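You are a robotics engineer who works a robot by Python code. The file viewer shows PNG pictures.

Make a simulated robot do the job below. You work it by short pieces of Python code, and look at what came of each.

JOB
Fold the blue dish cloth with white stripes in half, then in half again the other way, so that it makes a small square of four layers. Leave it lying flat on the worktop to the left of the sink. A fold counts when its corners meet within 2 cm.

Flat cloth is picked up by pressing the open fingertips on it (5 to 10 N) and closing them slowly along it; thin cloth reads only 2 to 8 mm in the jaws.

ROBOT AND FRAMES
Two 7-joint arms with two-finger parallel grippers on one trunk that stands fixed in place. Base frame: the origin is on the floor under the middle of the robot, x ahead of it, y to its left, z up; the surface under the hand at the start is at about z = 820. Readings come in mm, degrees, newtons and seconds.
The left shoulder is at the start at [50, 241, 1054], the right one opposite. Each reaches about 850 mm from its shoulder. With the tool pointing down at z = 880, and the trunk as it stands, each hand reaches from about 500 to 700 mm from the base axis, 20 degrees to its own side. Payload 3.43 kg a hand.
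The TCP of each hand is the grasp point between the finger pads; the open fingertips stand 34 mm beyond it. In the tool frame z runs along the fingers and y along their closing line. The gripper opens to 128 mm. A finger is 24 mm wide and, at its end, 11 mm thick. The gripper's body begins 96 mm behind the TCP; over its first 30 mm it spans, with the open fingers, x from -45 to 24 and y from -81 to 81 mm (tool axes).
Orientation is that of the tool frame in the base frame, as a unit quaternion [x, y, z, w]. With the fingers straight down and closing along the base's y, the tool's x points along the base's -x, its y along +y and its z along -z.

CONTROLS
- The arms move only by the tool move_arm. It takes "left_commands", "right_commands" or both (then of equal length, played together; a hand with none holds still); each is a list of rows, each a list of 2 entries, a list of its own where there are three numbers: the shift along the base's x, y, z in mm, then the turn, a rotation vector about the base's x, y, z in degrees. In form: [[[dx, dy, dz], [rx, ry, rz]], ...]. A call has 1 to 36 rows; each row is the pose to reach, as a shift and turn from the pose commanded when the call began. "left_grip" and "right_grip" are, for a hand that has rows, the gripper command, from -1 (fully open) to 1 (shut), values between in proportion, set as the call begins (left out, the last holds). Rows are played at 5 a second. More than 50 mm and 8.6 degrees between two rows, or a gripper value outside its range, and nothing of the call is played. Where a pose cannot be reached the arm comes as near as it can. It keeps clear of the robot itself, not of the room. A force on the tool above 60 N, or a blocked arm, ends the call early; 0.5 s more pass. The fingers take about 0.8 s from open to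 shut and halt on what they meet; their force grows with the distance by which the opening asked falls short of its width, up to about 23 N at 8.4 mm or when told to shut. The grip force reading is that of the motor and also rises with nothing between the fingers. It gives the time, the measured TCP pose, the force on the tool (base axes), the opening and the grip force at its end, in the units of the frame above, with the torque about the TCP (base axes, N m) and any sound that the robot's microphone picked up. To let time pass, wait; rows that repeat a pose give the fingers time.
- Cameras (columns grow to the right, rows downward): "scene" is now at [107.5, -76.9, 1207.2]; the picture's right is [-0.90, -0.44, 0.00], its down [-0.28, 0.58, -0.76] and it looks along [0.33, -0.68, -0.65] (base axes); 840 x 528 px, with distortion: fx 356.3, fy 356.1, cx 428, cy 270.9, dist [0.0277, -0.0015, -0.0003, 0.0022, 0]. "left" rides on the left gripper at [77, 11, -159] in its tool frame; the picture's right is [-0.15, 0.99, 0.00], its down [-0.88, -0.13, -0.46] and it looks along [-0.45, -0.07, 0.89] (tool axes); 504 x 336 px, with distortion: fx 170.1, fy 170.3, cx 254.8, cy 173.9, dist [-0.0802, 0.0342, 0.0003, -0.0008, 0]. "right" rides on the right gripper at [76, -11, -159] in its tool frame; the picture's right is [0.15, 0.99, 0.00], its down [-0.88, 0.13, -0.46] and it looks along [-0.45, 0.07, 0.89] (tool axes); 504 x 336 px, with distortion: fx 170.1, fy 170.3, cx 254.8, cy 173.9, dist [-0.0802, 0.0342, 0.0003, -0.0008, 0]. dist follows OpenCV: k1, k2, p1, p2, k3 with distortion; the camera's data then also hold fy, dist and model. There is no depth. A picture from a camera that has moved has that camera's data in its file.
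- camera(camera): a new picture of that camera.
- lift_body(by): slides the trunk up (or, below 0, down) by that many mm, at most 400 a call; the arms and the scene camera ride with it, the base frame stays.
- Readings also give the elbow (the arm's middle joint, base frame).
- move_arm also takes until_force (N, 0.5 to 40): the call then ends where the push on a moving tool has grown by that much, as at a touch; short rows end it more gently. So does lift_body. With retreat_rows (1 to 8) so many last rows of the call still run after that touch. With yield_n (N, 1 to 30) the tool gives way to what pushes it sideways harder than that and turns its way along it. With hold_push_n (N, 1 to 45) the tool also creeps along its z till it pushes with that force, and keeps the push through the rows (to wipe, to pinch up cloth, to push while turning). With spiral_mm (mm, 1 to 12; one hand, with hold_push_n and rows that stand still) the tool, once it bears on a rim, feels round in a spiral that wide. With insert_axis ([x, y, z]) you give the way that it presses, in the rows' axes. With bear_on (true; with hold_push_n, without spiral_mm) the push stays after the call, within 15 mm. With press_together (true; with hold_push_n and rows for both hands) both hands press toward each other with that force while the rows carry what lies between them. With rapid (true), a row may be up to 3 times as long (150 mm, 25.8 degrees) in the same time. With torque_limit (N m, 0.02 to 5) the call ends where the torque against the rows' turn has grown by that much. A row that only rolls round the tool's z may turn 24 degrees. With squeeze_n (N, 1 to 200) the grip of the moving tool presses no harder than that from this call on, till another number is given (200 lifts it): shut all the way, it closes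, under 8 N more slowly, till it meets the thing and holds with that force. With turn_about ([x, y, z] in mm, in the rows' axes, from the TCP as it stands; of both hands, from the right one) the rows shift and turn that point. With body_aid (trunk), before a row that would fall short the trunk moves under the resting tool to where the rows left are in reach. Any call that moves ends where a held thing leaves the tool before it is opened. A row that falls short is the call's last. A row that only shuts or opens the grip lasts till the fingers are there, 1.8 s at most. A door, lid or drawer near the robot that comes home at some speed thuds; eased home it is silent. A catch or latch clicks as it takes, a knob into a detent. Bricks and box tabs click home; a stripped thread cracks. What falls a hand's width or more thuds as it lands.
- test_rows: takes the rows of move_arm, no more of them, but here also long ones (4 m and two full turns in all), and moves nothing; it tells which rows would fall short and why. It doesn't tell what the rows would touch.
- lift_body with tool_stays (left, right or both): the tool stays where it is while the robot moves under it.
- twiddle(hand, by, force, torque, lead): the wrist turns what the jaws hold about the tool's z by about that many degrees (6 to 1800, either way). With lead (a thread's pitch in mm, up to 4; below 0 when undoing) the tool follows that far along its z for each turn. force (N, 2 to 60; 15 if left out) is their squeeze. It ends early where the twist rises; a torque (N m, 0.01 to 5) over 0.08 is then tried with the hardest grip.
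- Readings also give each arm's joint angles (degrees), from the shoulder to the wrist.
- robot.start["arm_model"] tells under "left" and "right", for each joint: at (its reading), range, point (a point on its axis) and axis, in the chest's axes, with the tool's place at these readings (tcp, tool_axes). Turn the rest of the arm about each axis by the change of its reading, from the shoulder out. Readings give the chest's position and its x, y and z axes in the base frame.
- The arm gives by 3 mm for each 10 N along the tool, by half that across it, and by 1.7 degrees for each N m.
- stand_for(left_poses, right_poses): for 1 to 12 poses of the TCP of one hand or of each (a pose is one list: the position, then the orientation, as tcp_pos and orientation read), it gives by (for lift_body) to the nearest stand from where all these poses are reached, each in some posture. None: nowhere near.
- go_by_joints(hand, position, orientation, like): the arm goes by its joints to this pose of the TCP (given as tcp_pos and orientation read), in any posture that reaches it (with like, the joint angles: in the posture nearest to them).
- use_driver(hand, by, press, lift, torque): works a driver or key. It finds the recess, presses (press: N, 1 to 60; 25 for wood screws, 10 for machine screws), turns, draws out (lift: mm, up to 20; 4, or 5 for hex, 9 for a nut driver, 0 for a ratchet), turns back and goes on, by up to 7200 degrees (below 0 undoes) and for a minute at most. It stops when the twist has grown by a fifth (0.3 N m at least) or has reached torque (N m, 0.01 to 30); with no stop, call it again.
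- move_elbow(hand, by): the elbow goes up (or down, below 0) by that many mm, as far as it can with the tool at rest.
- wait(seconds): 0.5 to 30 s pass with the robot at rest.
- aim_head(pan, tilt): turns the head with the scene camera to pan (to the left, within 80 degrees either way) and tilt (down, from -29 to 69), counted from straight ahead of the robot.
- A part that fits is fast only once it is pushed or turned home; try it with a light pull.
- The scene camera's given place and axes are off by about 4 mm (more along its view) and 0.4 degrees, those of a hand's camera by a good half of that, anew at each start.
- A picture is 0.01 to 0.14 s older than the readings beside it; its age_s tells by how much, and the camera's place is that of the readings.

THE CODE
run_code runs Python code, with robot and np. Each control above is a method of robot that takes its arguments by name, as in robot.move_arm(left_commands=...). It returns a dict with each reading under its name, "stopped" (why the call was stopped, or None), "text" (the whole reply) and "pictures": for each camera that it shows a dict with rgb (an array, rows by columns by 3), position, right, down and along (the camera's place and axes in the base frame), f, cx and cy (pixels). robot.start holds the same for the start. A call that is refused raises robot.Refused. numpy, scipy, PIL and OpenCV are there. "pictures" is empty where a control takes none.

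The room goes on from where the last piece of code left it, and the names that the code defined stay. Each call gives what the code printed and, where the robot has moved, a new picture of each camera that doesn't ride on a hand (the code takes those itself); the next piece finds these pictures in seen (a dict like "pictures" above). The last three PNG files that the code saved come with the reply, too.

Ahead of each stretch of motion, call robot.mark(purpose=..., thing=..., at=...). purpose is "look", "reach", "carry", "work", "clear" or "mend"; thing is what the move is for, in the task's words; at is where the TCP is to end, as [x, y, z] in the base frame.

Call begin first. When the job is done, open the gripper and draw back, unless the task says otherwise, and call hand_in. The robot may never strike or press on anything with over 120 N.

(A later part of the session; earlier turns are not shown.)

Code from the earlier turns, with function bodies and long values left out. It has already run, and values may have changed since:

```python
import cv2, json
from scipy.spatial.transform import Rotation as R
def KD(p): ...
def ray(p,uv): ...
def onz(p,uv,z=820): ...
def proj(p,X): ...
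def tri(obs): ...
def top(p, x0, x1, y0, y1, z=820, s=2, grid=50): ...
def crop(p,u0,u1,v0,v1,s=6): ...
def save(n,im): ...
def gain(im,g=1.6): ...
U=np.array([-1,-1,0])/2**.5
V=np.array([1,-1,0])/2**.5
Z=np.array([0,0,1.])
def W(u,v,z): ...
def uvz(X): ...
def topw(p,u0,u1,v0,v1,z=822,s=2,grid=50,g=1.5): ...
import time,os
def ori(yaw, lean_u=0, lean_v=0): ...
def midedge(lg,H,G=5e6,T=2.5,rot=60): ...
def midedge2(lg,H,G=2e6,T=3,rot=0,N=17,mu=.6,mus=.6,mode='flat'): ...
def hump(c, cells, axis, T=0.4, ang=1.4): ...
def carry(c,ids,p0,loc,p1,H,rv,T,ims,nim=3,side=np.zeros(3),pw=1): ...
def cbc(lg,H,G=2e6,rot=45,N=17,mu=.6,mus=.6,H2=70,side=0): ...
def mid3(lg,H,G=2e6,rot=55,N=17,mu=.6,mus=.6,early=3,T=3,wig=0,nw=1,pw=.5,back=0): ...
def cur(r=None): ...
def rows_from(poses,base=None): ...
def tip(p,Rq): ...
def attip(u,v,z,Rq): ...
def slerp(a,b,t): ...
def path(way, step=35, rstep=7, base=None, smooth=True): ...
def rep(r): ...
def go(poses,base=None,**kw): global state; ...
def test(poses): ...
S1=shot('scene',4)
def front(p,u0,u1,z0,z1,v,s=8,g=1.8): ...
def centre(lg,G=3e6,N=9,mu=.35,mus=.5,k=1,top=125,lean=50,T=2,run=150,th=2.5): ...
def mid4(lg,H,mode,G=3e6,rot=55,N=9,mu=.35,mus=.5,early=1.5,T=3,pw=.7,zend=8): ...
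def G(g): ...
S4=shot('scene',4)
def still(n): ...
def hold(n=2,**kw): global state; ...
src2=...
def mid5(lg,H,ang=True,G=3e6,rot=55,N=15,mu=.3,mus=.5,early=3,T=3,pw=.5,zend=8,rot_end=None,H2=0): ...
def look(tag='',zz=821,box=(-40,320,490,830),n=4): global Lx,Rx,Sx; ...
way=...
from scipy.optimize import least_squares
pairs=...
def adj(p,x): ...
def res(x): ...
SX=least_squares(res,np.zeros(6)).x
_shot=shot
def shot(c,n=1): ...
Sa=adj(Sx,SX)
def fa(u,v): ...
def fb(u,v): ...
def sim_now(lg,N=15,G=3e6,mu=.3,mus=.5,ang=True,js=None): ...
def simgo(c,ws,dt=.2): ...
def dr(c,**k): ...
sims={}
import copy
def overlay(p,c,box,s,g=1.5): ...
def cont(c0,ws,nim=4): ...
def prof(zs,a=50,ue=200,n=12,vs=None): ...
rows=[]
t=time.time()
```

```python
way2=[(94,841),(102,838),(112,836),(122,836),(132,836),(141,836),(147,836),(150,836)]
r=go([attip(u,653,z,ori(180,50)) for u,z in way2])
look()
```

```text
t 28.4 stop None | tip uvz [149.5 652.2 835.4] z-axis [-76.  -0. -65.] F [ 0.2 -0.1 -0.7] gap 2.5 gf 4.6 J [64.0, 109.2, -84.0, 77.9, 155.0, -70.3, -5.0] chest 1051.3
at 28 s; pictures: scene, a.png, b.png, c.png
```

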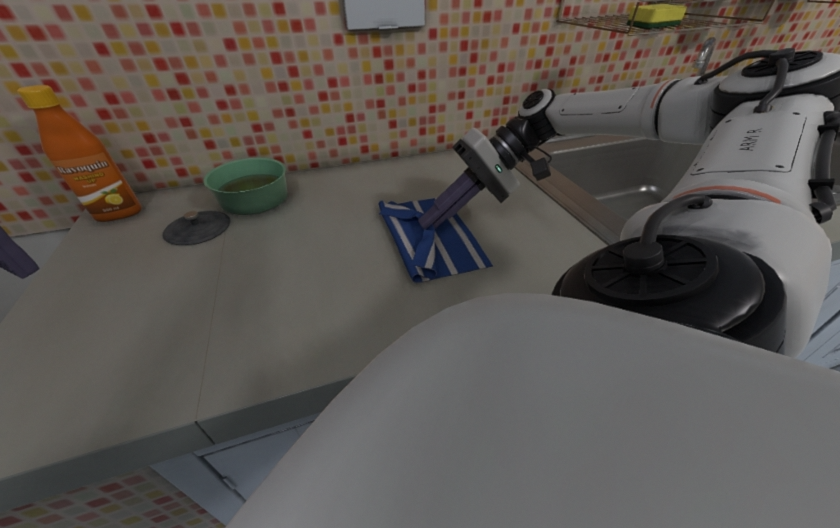

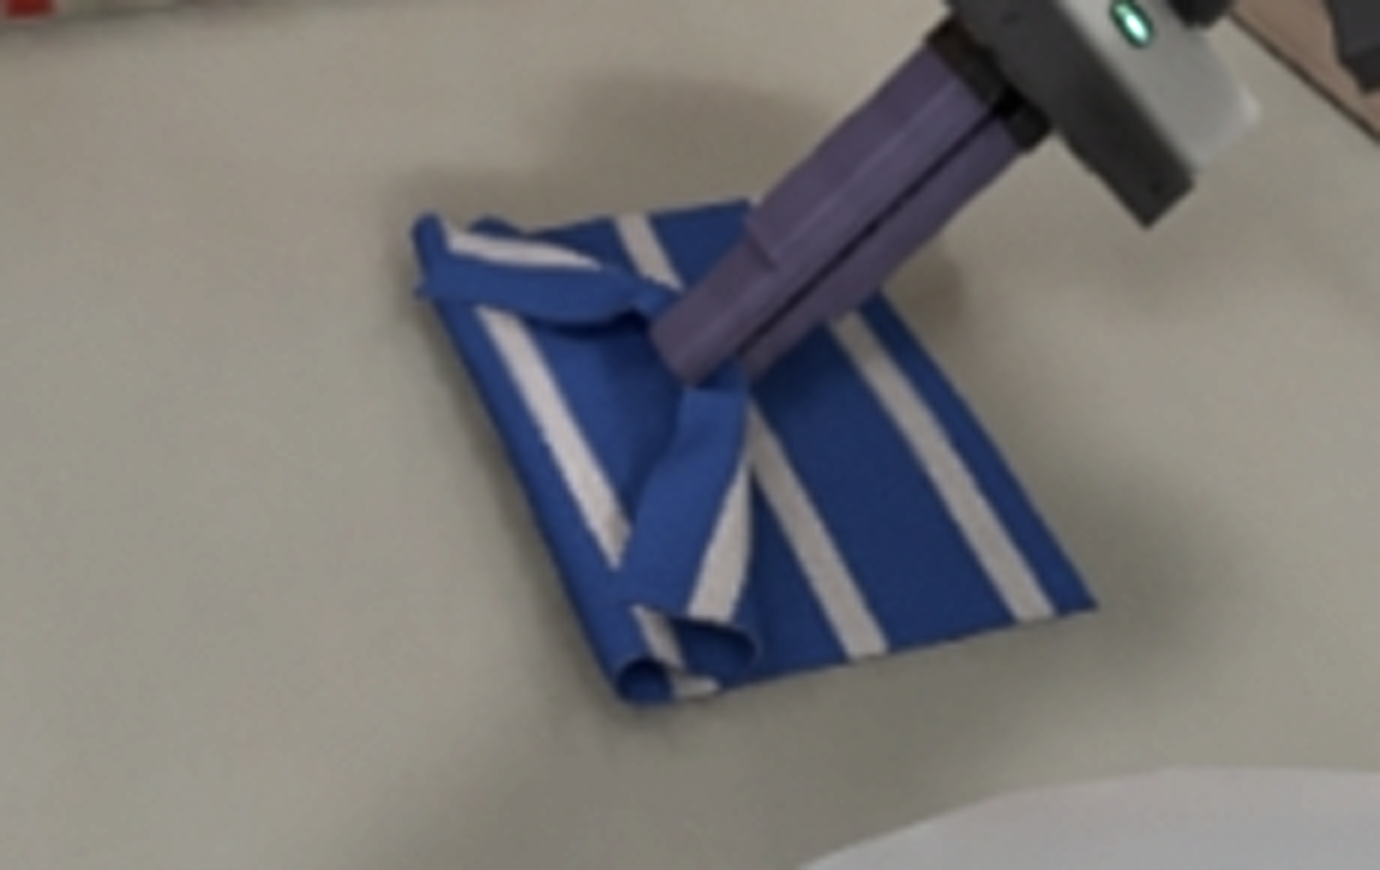

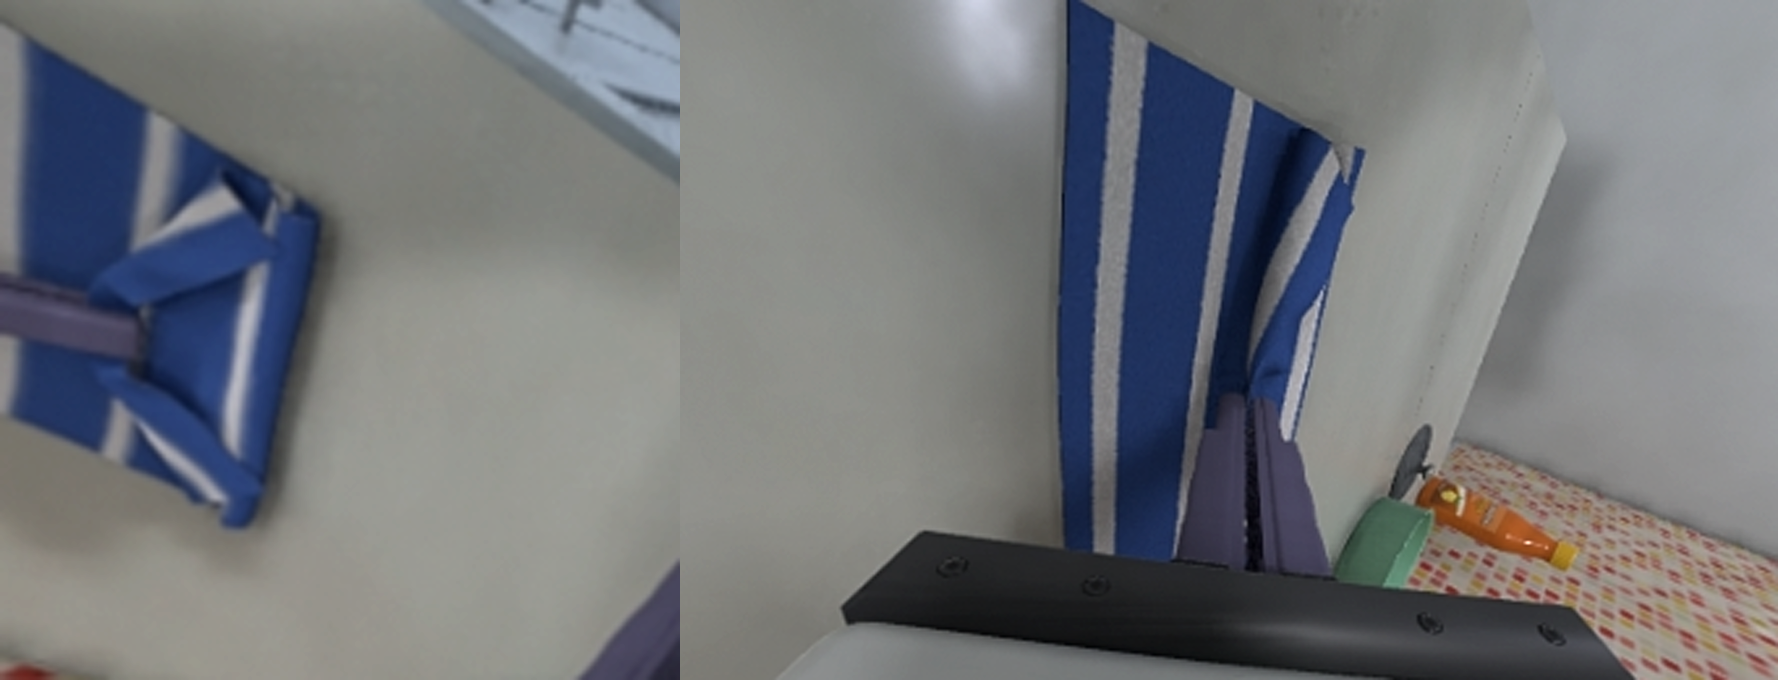

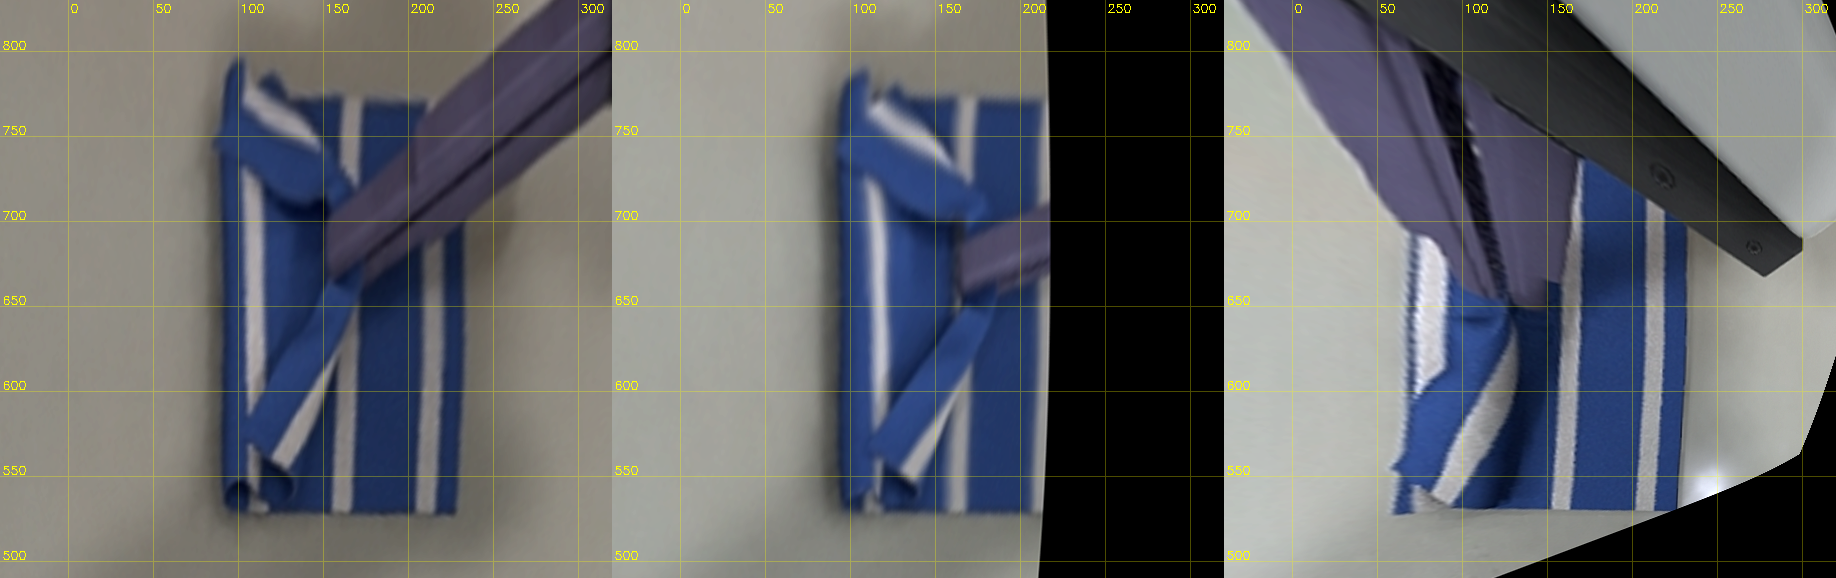

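```python
SB,LB,RB=Sx,Lx,Rx
open('mycloth2.py','w').write(src2+'''
def simgo(c,ws,dt=.2):
    A=np.vstack([c.pose,np.array(ws,float)])
    def f(t):
        q=np.array([np.interp(t*(len(A)-1),np.arange(len(A)),A[:,k]) for k in range(4)]);return q[:3]+R.from_euler('y',q[3],degrees=True).apply(c.loc)
    c.move(c.ids,f,dt*len(ws));c.pose=A[-1]
def build(lg,G,mus,N=27,mu=.3,th=1.6):
    c=Cloth(N=N,lg=lg,G=G,mu=mu,mus=mus,th=th);h=c.h;m=N//2;c.x+=[9,531,0]
    js=(m-1,m,m+1);ids=np.array([c.idx(i,j) for i in range(5) for j in js]);X0=c.x.reshape(-1,3)[ids].copy();I=np.repeat(np.arange(5),3)
    x2=9+4*h;xe=23.5
    def shp(t):
        g=4*h*(1-t)+3*t;X=X0.copy();xi=x2+(xe+1.5-x2)*t
        X[:,0]=xi-g+g*I/4;X[:,2]=(2-abs(I-2))*np.sqrt(max(0,h*h-g*g/16));return X
    c.move(ids,shp,.7);c.loc=shp(1)-[xe,652.5,0];c.ids=ids;c.pose=np.array([xe,652.5,0,0])
    way=[(24,826,0),(26,833,4),(31,839,10),(38,843,17),(47,845,24),(57,846,31),(67,846,38),(77,846,44),(85,846,48),(90,846,50)]
    simgo(c,[(u,652.5,z-821-3*(z>830),a) for u,z,a in way]);xa=c.x.copy()
    simgo(c,[(u,652.5,z-821.5,50) for u,z in [(94,841),(102,838),(112,836),(122,836),(132,836),(141,836),(147,836),(150,836)]])
    c.xa=xa;return c
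''')
import importlib,sys
sys.path.insert(0,os.getcwd())
import mycloth2 as mc
fits={};t=time.time()
def dofit(keys):
    for key in keys:
        c=mc.build(*key);fits[key]=c;print(key,c.xa[0,[0,-1]].round().tolist(),c.corners().round().tolist(),round(time.time()-t))
class XX: pass
def show(keys,name):
    a=[];b=[]
    for k in keys:
        o=XX();o.x=fits[k].xa;a.append(overlay(Sa,o,(340,420,190,300),4));b.append(overlay(SB,fits[k],(370,450,185,295),4))
    save(name,np.vstack([np.hstack(a),np.hstack(b)]))
keys=[(10,1e6,.5),(13,1e6,.5),(10,3e6,.5),(13,3e6,.5),(11,4e5,.5)]
dofit(keys);show(keys,'m3.png')
```

```text
(10, 1000000.0, 0.5) [[21.0, 576.0, 0.0], [21.0, 729.0, 0.0]] [[68.0, 602.0, 0.0], [248.0, 531.0, 0.0], [248.0, 774.0, 0.0], [68.0, 703.0, 0.0]] 12
(13, 1000000.0, 0.5) [[20.0, 577.0, 0.0], [20.0, 728.0, 0.0]] [[60.0, 613.0, 0.0], [248.0, 532.0, 0.0], [248.0, 773.0, 0.0], [60.0, 692.0, 0.0]] 25
(10, 3000000.0, 0.5) [[18.0, 583.0, 0.0], [18.0, 722.0, 0.0]] [[70.0, 594.0, 0.0], [239.0, 531.0, 0.0], [239.0, 774.0, 0.0], [70.0, 711.0, 0.0]] 38
(13, 3000000.0, 0.5) [[17.0, 586.0, 0.0], [17.0, 719.0, 0.0]] [[65.0, 606.0, 0.0], [239.0, 531.0, 0.0], [239.0, 774.0, 0.0], [65.0, 699.0, 0.0]] 51
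(11, 400000.0, 0.5) [[22.0, 574.0, 0.0], [22.0, 731.0, 0.0]] [[62.0, 608.0, 0.0], [251.0, 533.0, 0.0], [251.0, 772.0, 0.0], [62.0, 697.0, 0.0]] 64
at 28 s; pictures: m3.png
```

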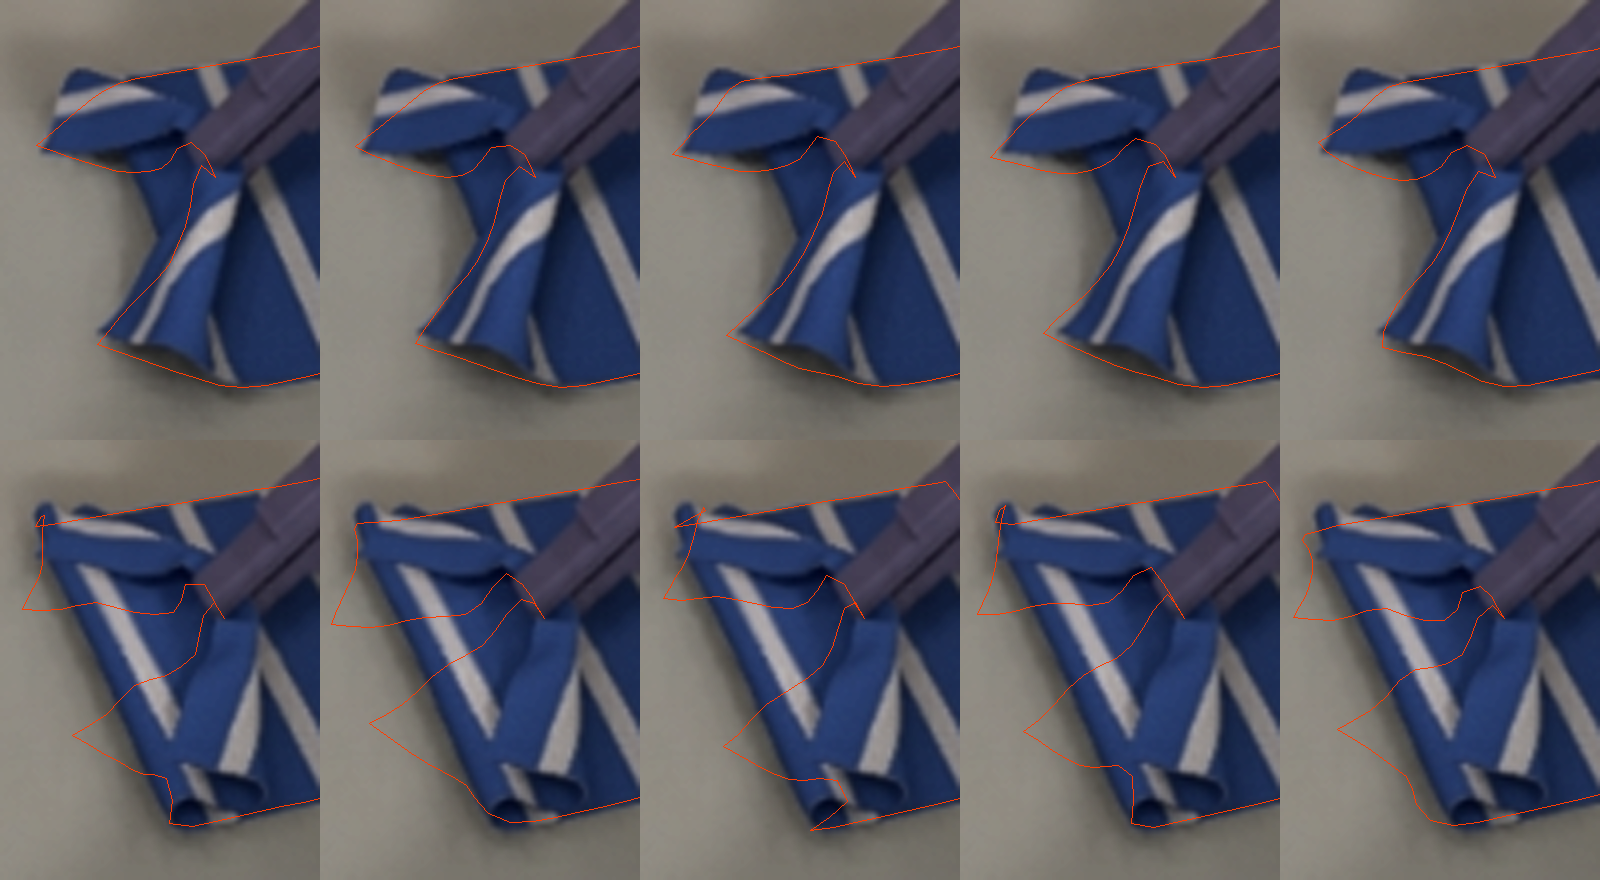

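```python
t=time.time();keys=[(10,1e7,.5),(12,1e7,.3),(10,3e7,.5),(12,3e7,.3),(8,1e7,.3)]
dofit(keys);show(keys,'m4.png')
```

```text
(10, 10000000.0, 0.5) [[23.0, 580.0, 0.0], [23.0, 725.0, 0.0]] [[105.0, 553.0, 3.0], [235.0, 531.0, 0.0], [235.0, 774.0, 0.0], [105.0, 752.0, 3.0]] 13
(12, 10000000.0, 0.3) [[20.0, 585.0, 0.0], [20.0, 720.0, 0.0]] [[126.0, 539.0, 3.0], [234.0, 531.0, 0.0], [234.0, 774.0, 0.0], [126.0, 766.0, 3.0]] 25
(10, 30000000.0, 0.5) [[33.0, 568.0, 0.0], [33.0, 737.0, 0.0]] [[130.0, 538.0, 3.0], [234.0, 531.0, 0.0], [234.0, 774.0, 0.0], [130.0, 767.0, 3.0]] 40
(12, 30000000.0, 0.3) [[26.0, 579.0, 0.0], [26.0, 726.0, 0.0]] [[126.0, 539.0, 1.0], [232.0, 531.0, 0.0], [232.0, 774.0, 0.0], [126.0, 766.0, 1.0]] 52
(8, 10000000.0, 0.3) [[24.0, 578.0, 0.0], [24.0, 727.0, 0.0]] [[128.0, 541.0, 3.0], [235.0, 531.0, 0.0], [235.0, 774.0, 0.0], [128.0, 764.0, 3.0]] 65
at 28 s; pictures: m4.png
```

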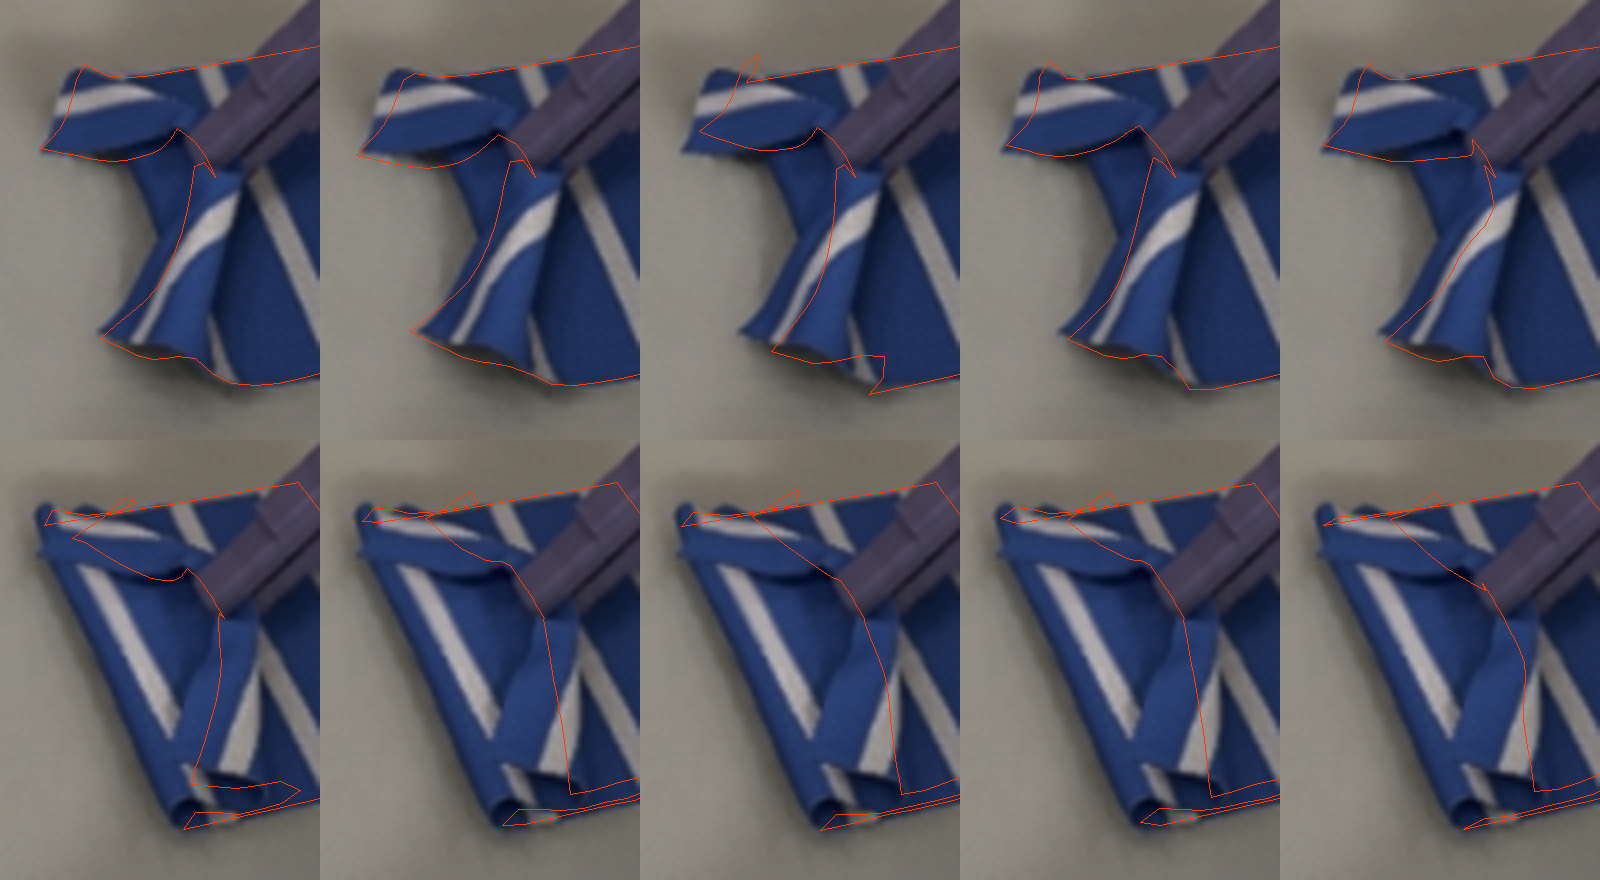

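```python
way3=[(154,835.5),(162,835),(171,835),(180,835),(187,835),(190,835)]
r=go([attip(u,652.5,z,ori(180,50)) for u,z in way3])
look()
```

```text
t 30.1 stop None | tip uvz [191.6 652.7 835.7] z-axis [-77.  -0. -64.] F [ 0.6 -0.3 -0.7] gap 2.5 gf 4.6 J [75.6, 109.3, -92.8, 70.4, 152.1, -77.8, -7.6] chest 1056.3
at 30 s; pictures: scene, a.png, b.png, c.png
```

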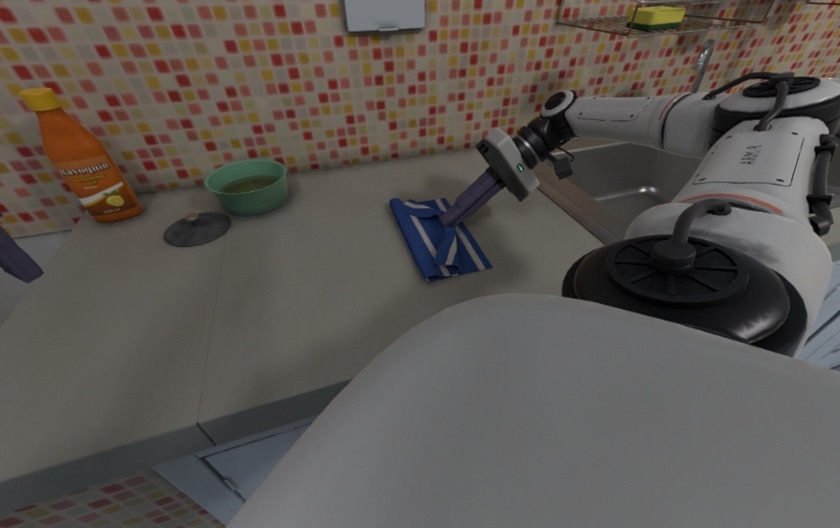

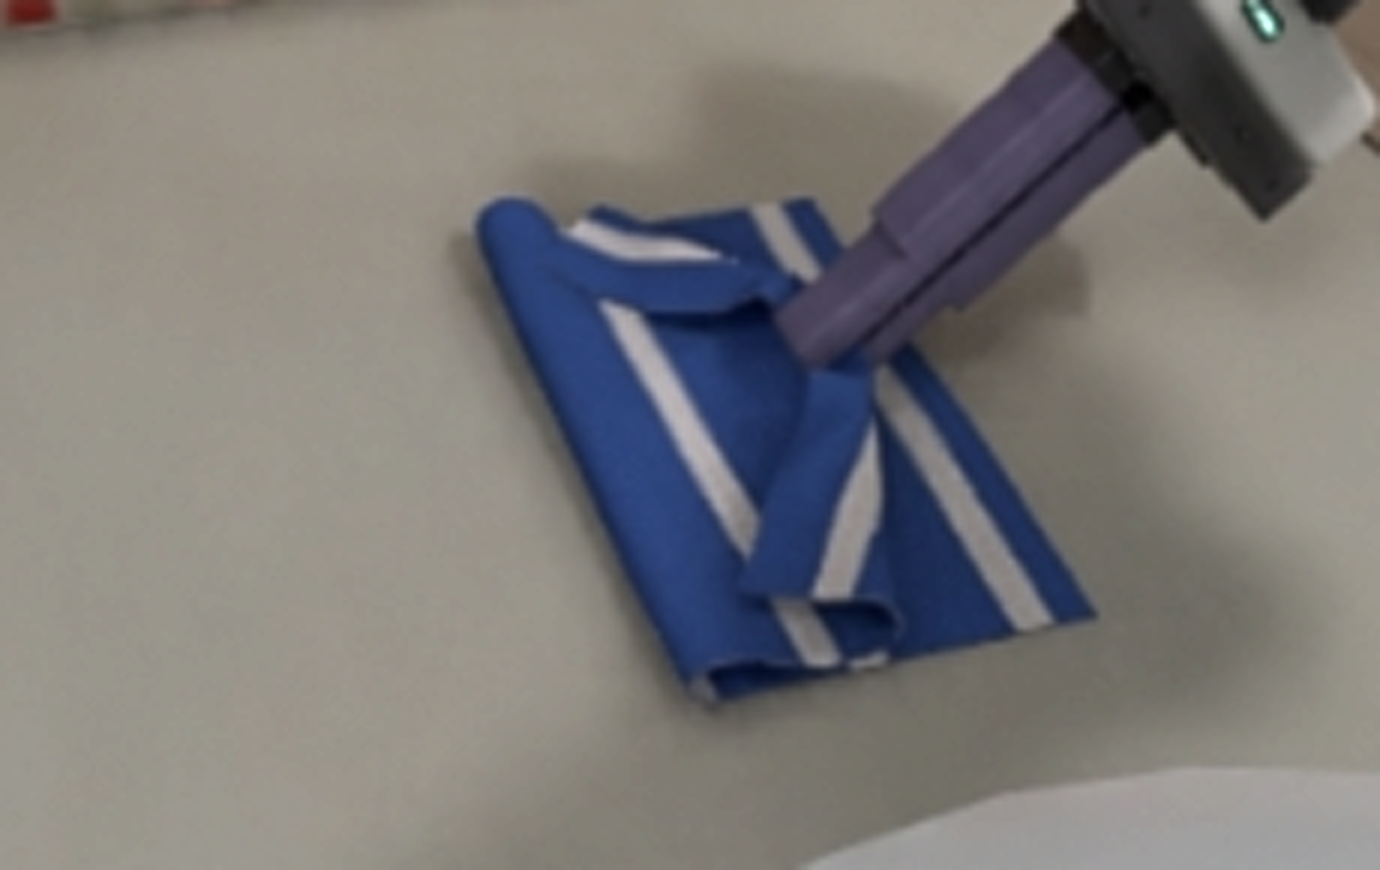

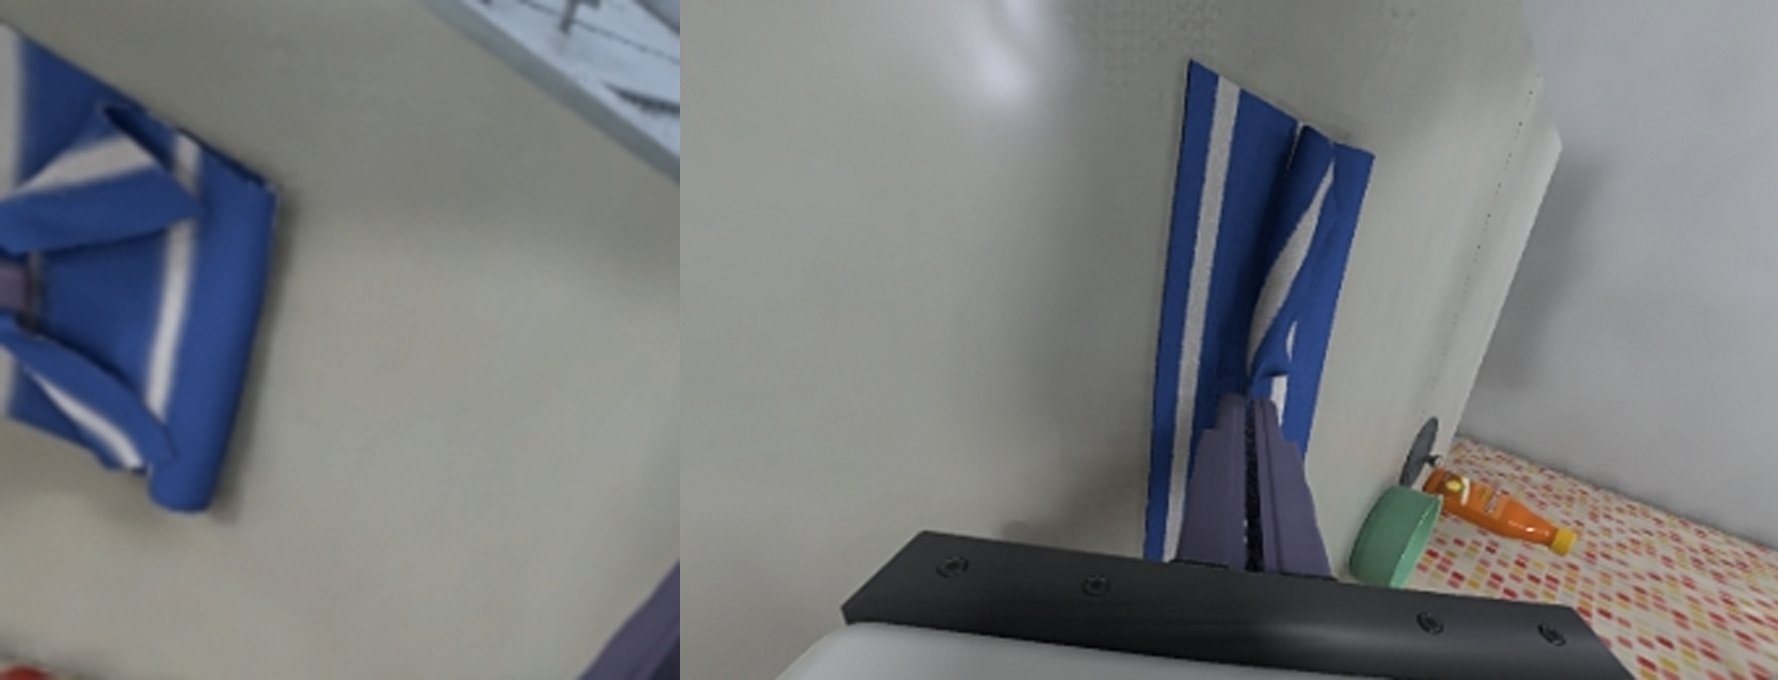

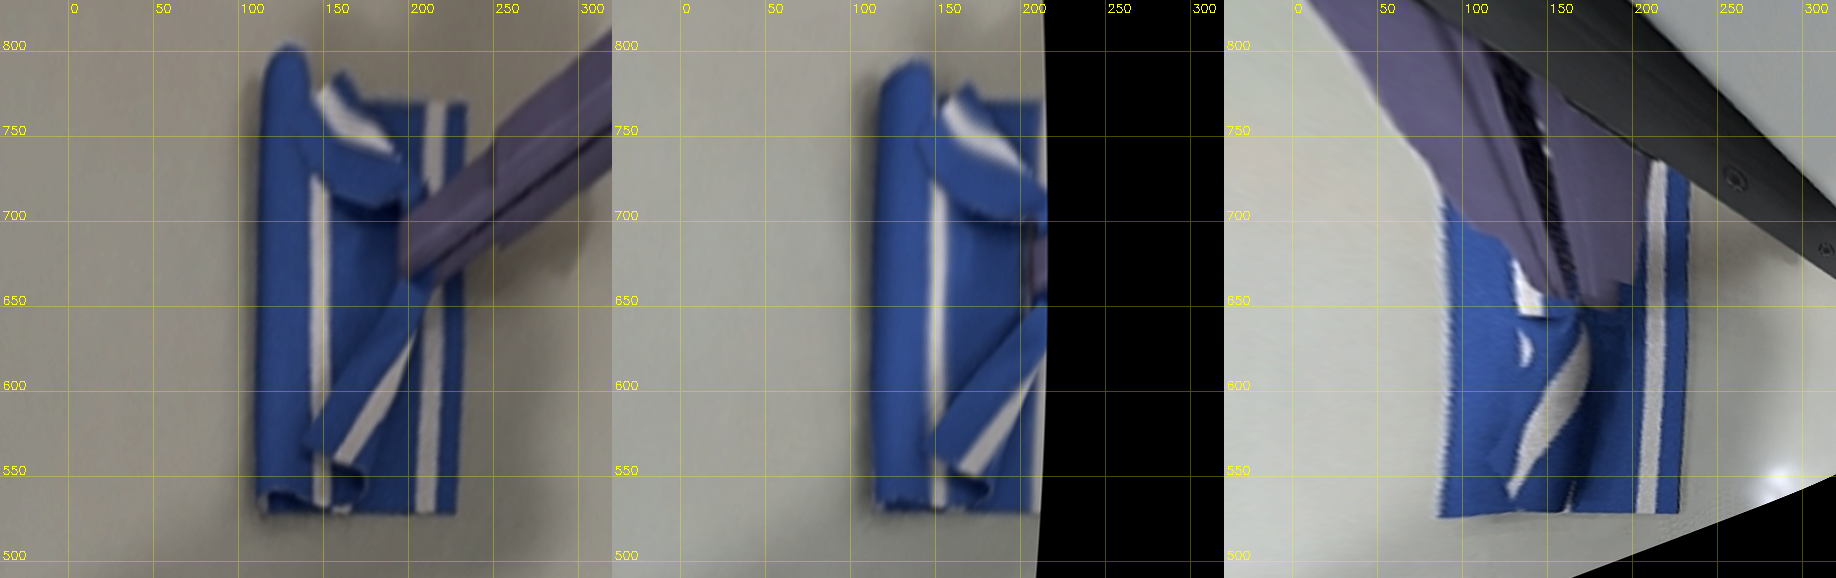

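```python
SC,LC,RC=Sx,Lx,Rx
t=time.time();keys=[(13,1e7,.5),(15,1e7,.5),(12,7e6,.5),(14,6e6,.3)]
dofit(keys)
stC={}
for k in keys:
    c=copy.deepcopy(fits[k]);mc.simgo(c,[(u+1,652.5,14.5,50) for u,z in way3]);stC[k]=c;print(k,c.corners().round().tolist())
a=[];b=[];d=[]
for k in keys:
    o=XX();o.x=fits[k].xa;a.append(overlay(Sa,o,(340,420,190,300),4));b.append(overlay(SB,fits[k],(370,450,185,295),4));d.append(overlay(SC,stC[k],(385,465,185,295),4))
save('m5.png',np.vstack([np.hstack(a),np.hstack(b),np.hstack(d)]))
for k in keys:
    c=copy.deepcopy(stC[k]);c.move(None,None,.8);print('release',k,c.corners().round().tolist())
```

```text
(13, 10000000.0, 0.5) [[19.0, 586.0, 0.0], [19.0, 719.0, 0.0]] [[87.0, 566.0, 7.0], [234.0, 531.0, 0.0], [234.0, 774.0, 0.0], [87.0, 739.0, 7.0]] 11
(15, 10000000.0, 0.5) [[17.0, 589.0, 0.0], [17.0, 716.0, 0.0]] [[77.0, 580.0, 0.0], [234.0, 531.0, 0.0], [234.0, 774.0, 0.0], [77.0, 725.0, 0.0]] 22
(12, 7000000.0, 0.5) [[19.0, 585.0, 0.0], [19.0, 720.0, 0.0]] [[84.0, 576.0, 0.0], [235.0, 531.0, 0.0], [235.0, 774.0, 0.0], [84.0, 729.0, 0.0]] 33
(14, 6000000.0, 0.3) [[17.0, 589.0, 0.0], [17.0, 716.0, 0.0]] [[69.0, 597.0, 0.0], [236.0, 531.0, 0.0], [236.0, 774.0, 0.0], [69.0, 708.0, 0.0]] 47
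(13, 10000000.0, 0.5) [[230.0, 538.0, 10.0], [234.0, 531.0, 0.0], [234.0, 774.0, 0.0], [230.0, 767.0, 10.0]]
(15, 10000000.0, 0.5) [[229.0, 538.0, 11.0], [234.0, 531.0, 0.0], [234.0, 774.0, 0.0], [229.0, 767.0, 11.0]]
(12, 7000000.0, 0.5) [[141.0, 555.0, 1.0], [235.0, 531.0, 0.0], [235.0, 774.0, 0.0], [141.0, 750.0, 1.0]]
(14, 6000000.0, 0.3) [[233.0, 540.0, 8.0], [236.0, 531.0, 0.0], [236.0, 774.0, 0.0], [233.0, 765.0, 8.0]]
release (13, 10000000.0, 0.5) [[229.0, 531.0, 2.0], [234.0, 531.0, 0.0], [234.0, 774.0, 0.0], [229.0, 774.0, 2.0]]
release (15, 10000000.0, 0.5) [[228.0, 531.0, 2.0], [234.0, 531.0, 0.0], [234.0, 774.0, 0.0], [228.0, 774.0, 2.0]]
release (12, 7000000.0, 0.5) [[176.0, 565.0, 1.0], [235.0, 531.0, 0.0], [235.0, 774.0, 0.0], [176.0, 740.0, 1.0]]
release (14, 6000000.0, 0.3) [[230.0, 531.0, 2.0], [236.0, 531.0, 0.0], [236.0, 774.0, 0.0], [230.0, 774.0, 2.0]]
at 30 s; pictures: m5.png
```

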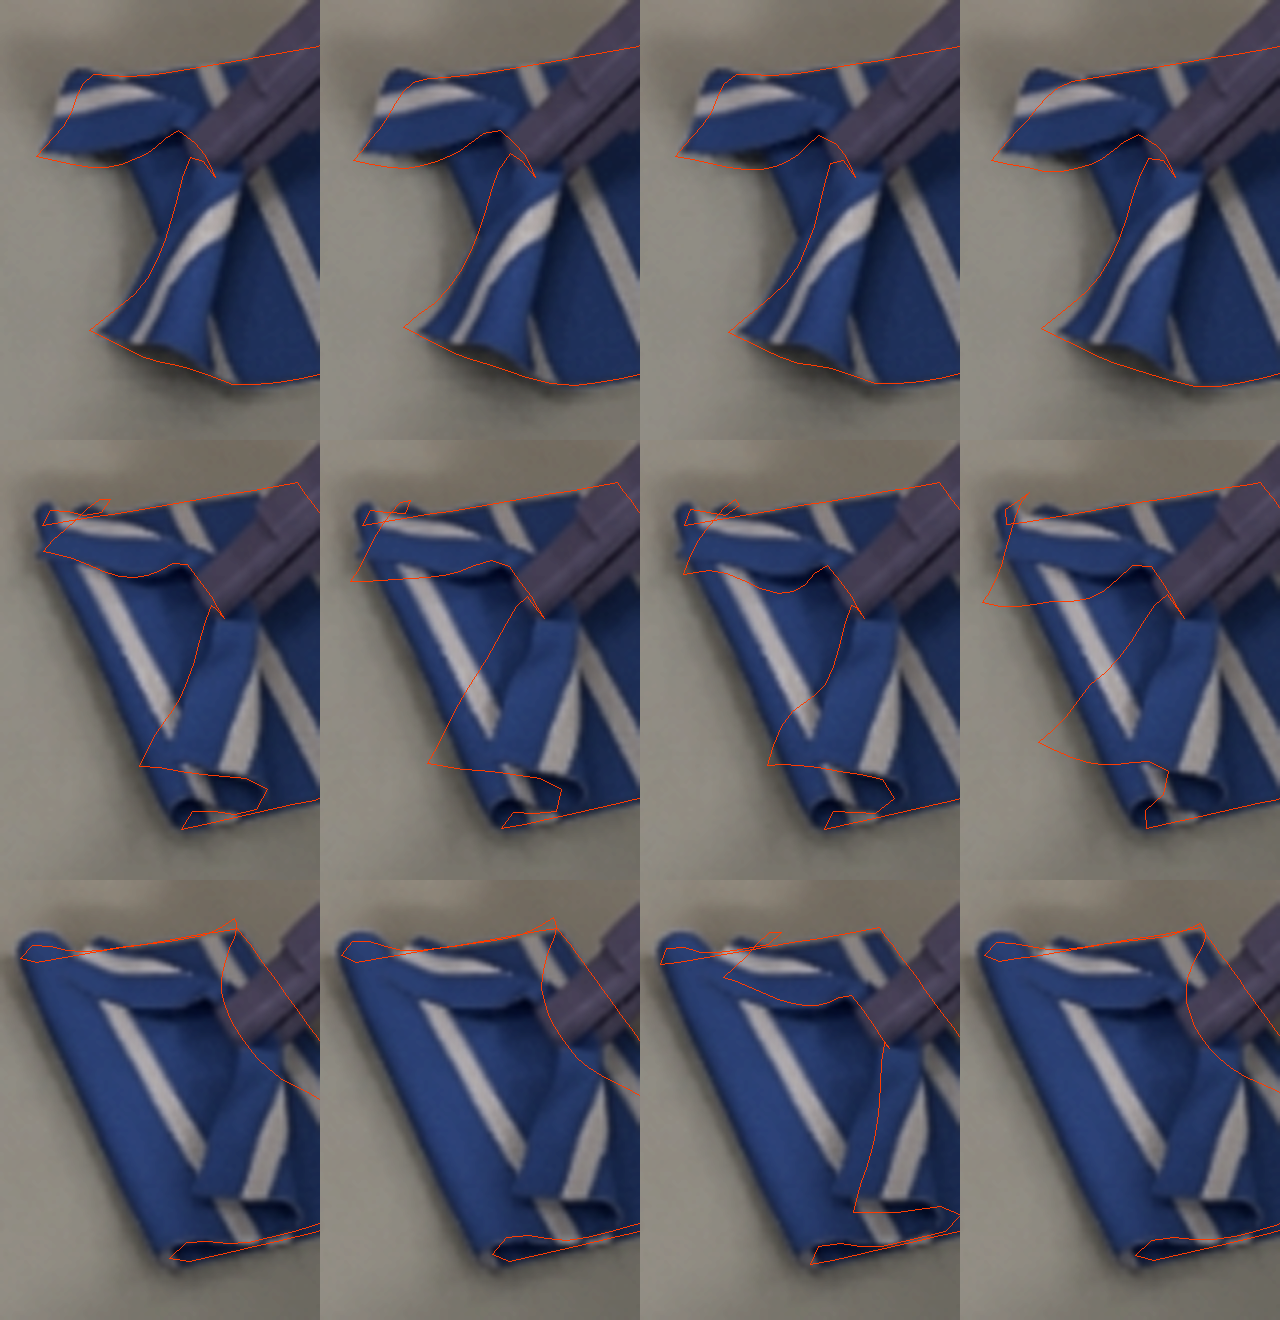

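```python
O50=ori(180,50)
r=go([attip(194.5,652.5,837,O50),attip(196,652.5,838,O50)])
robot.mark(purpose='work',thing='blue dish cloth with white stripes',at=[float(a) for a in cur()[0]+O50.apply([0,19,0])])
yv=O50.apply([0,1,0])
p,_=cur();r=go([(p+yv*7,O50),(p+yv*9,O50)],right_grip=G(20))
p,_=cur();r=go([(p+yv*8,O50),(p+yv*10,O50),(p+yv*10,O50)],right_grip=G(40))
look()
```

```text
t 30.6 stop None | tip uvz [194.3 651.4 837.2] z-axis [-77.  -0. -64.] F [-0.5  0.1  0.4] gap 2.5 gf 4.8 J [75.3, 109.7, -92.0, 70.6, 151.3, -78.0, -7.3] chest 1056.3
t 31.5 stop None | tip uvz [189.5 653.1 843.8] z-axis [-77.  -0. -64.] F [ 0.6 -0.3 -0.7] gap 19.9 gf 0.1 J [75.1, 109.9, -90.2, 71.6, 150.5, -78.0, -5.6] chest 1056.3
t 32.2 stop None | tip uvz [183.5 652.9 853.4] z-axis [-76.   0. -64.] F [ 0.5  0.6 -0.5] gap 39.8 gf 0.0 J [74.8, 110.1, -88.4, 72.8, 149.6, -77.9, -3.7] chest 1056.3
at 32 s; pictures: scene, a.png, b.png, c.png
```

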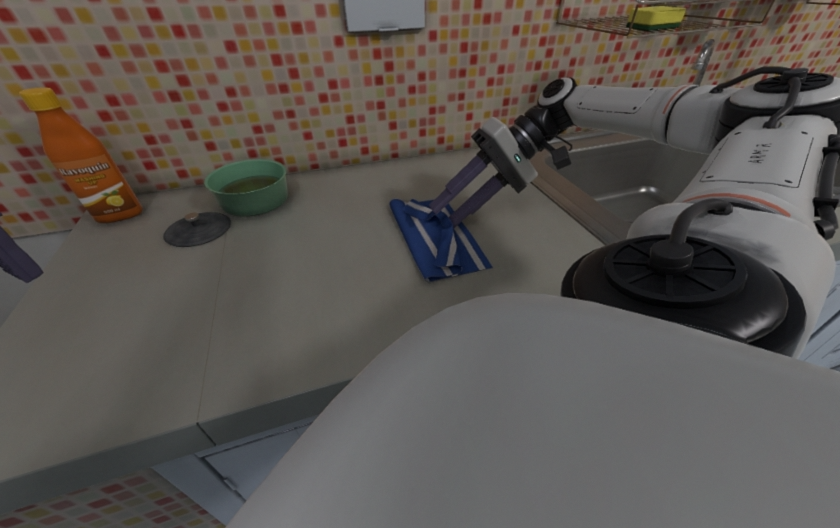

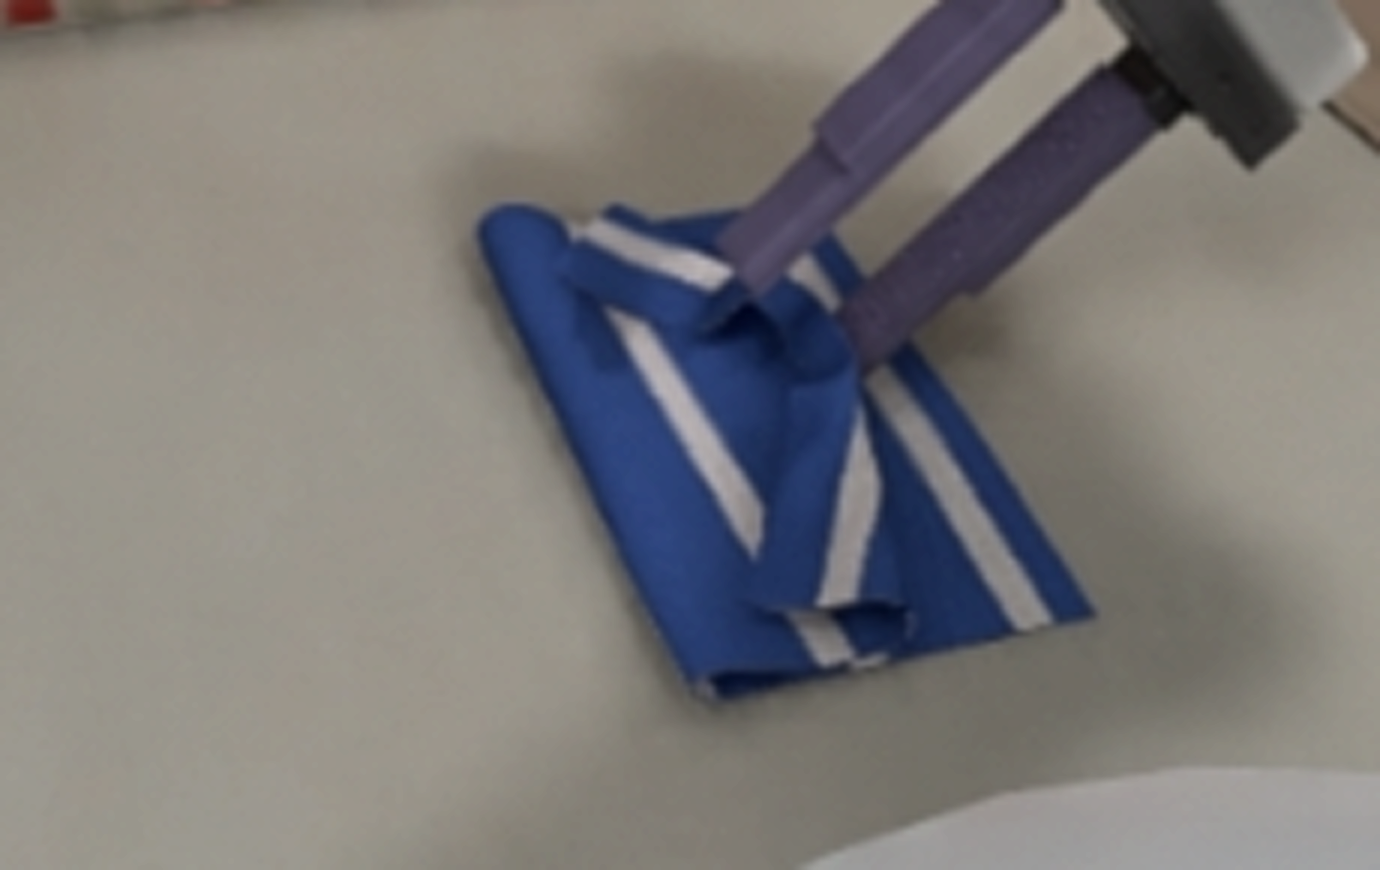

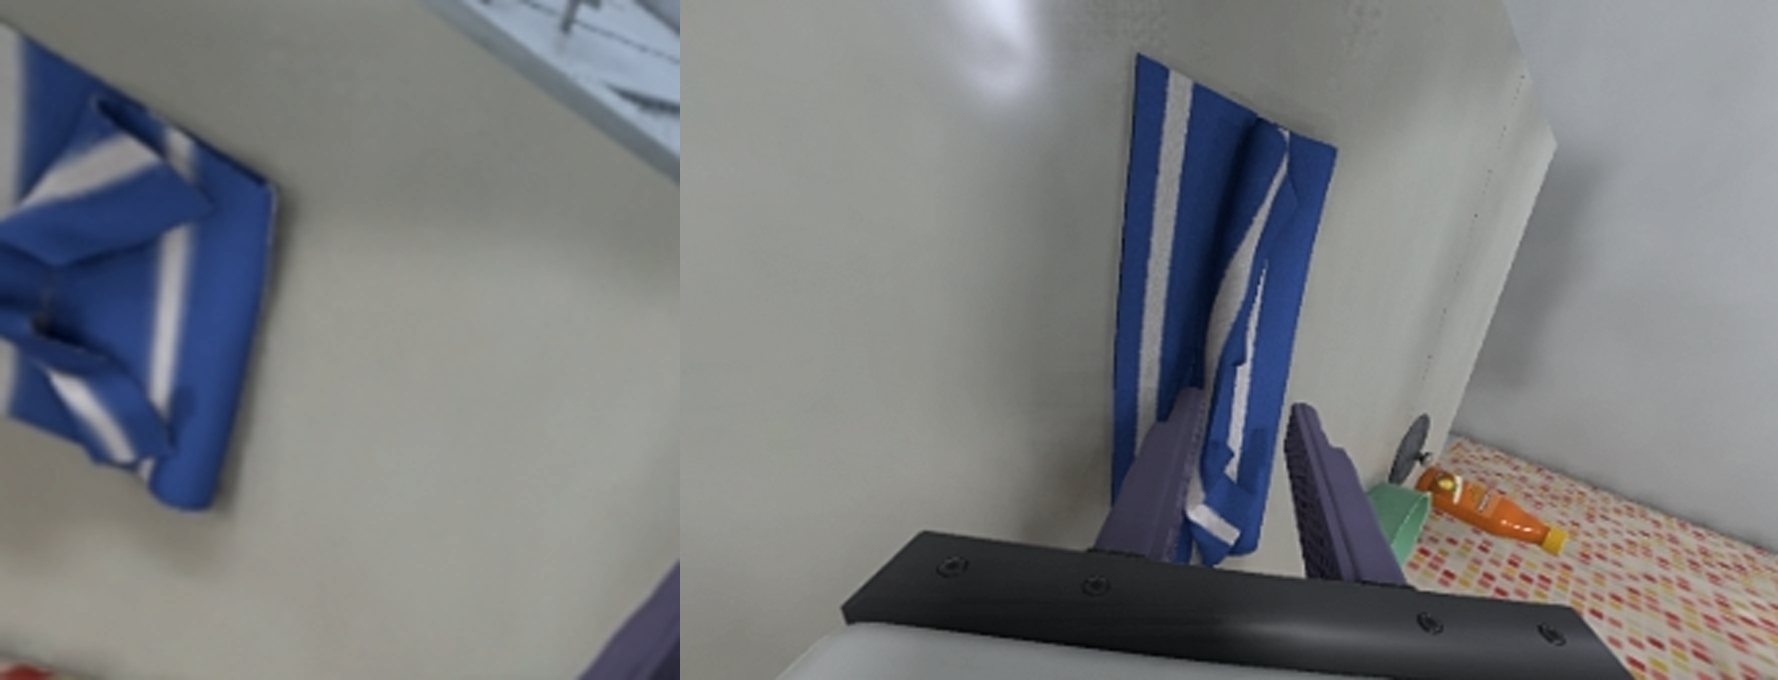

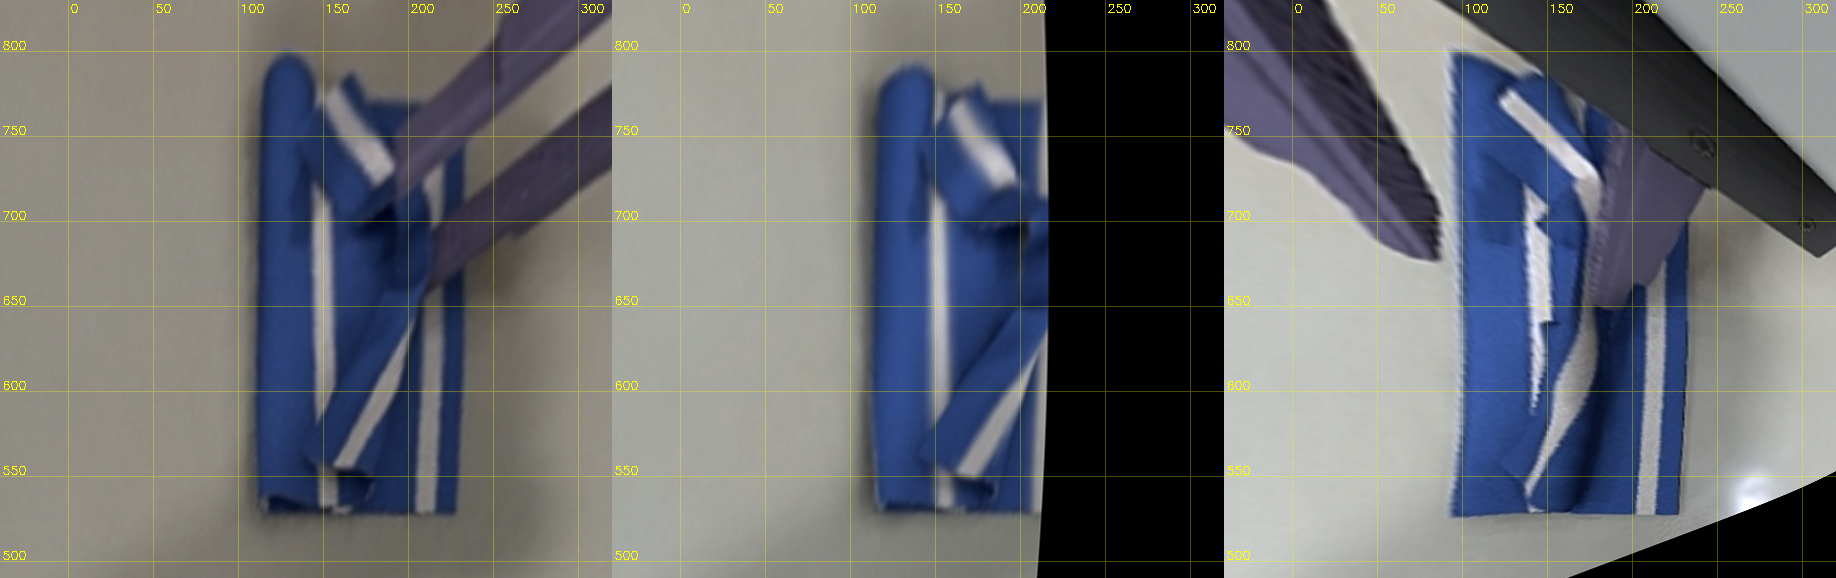

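```python
tg=attip(215,652.5,885,ori(180,30))
robot.mark(purpose='clear',thing='blue dish cloth with white stripes',at=[float(a) for a in tg[0]])
r=go([attip(190,653,855,O50),attip(203,653,860,ori(180,48)),attip(214,653,868,ori(180,42)),attip(218,653,878,ori(180,35)),tg])
look()
```

```text
t 33.8 stop None | tip uvz [214.4 652.7 883.4] z-axis [-50.   0. -87.] F [-0.4 -0.3  0.2] gap 39.8 gf 0.1 J [65.4, 111.2, -66.2, 78.2, 127.6, -85.0, 13.7] chest 1056.3
at 34 s; pictures: scene, a.png, b.png, c.png
```

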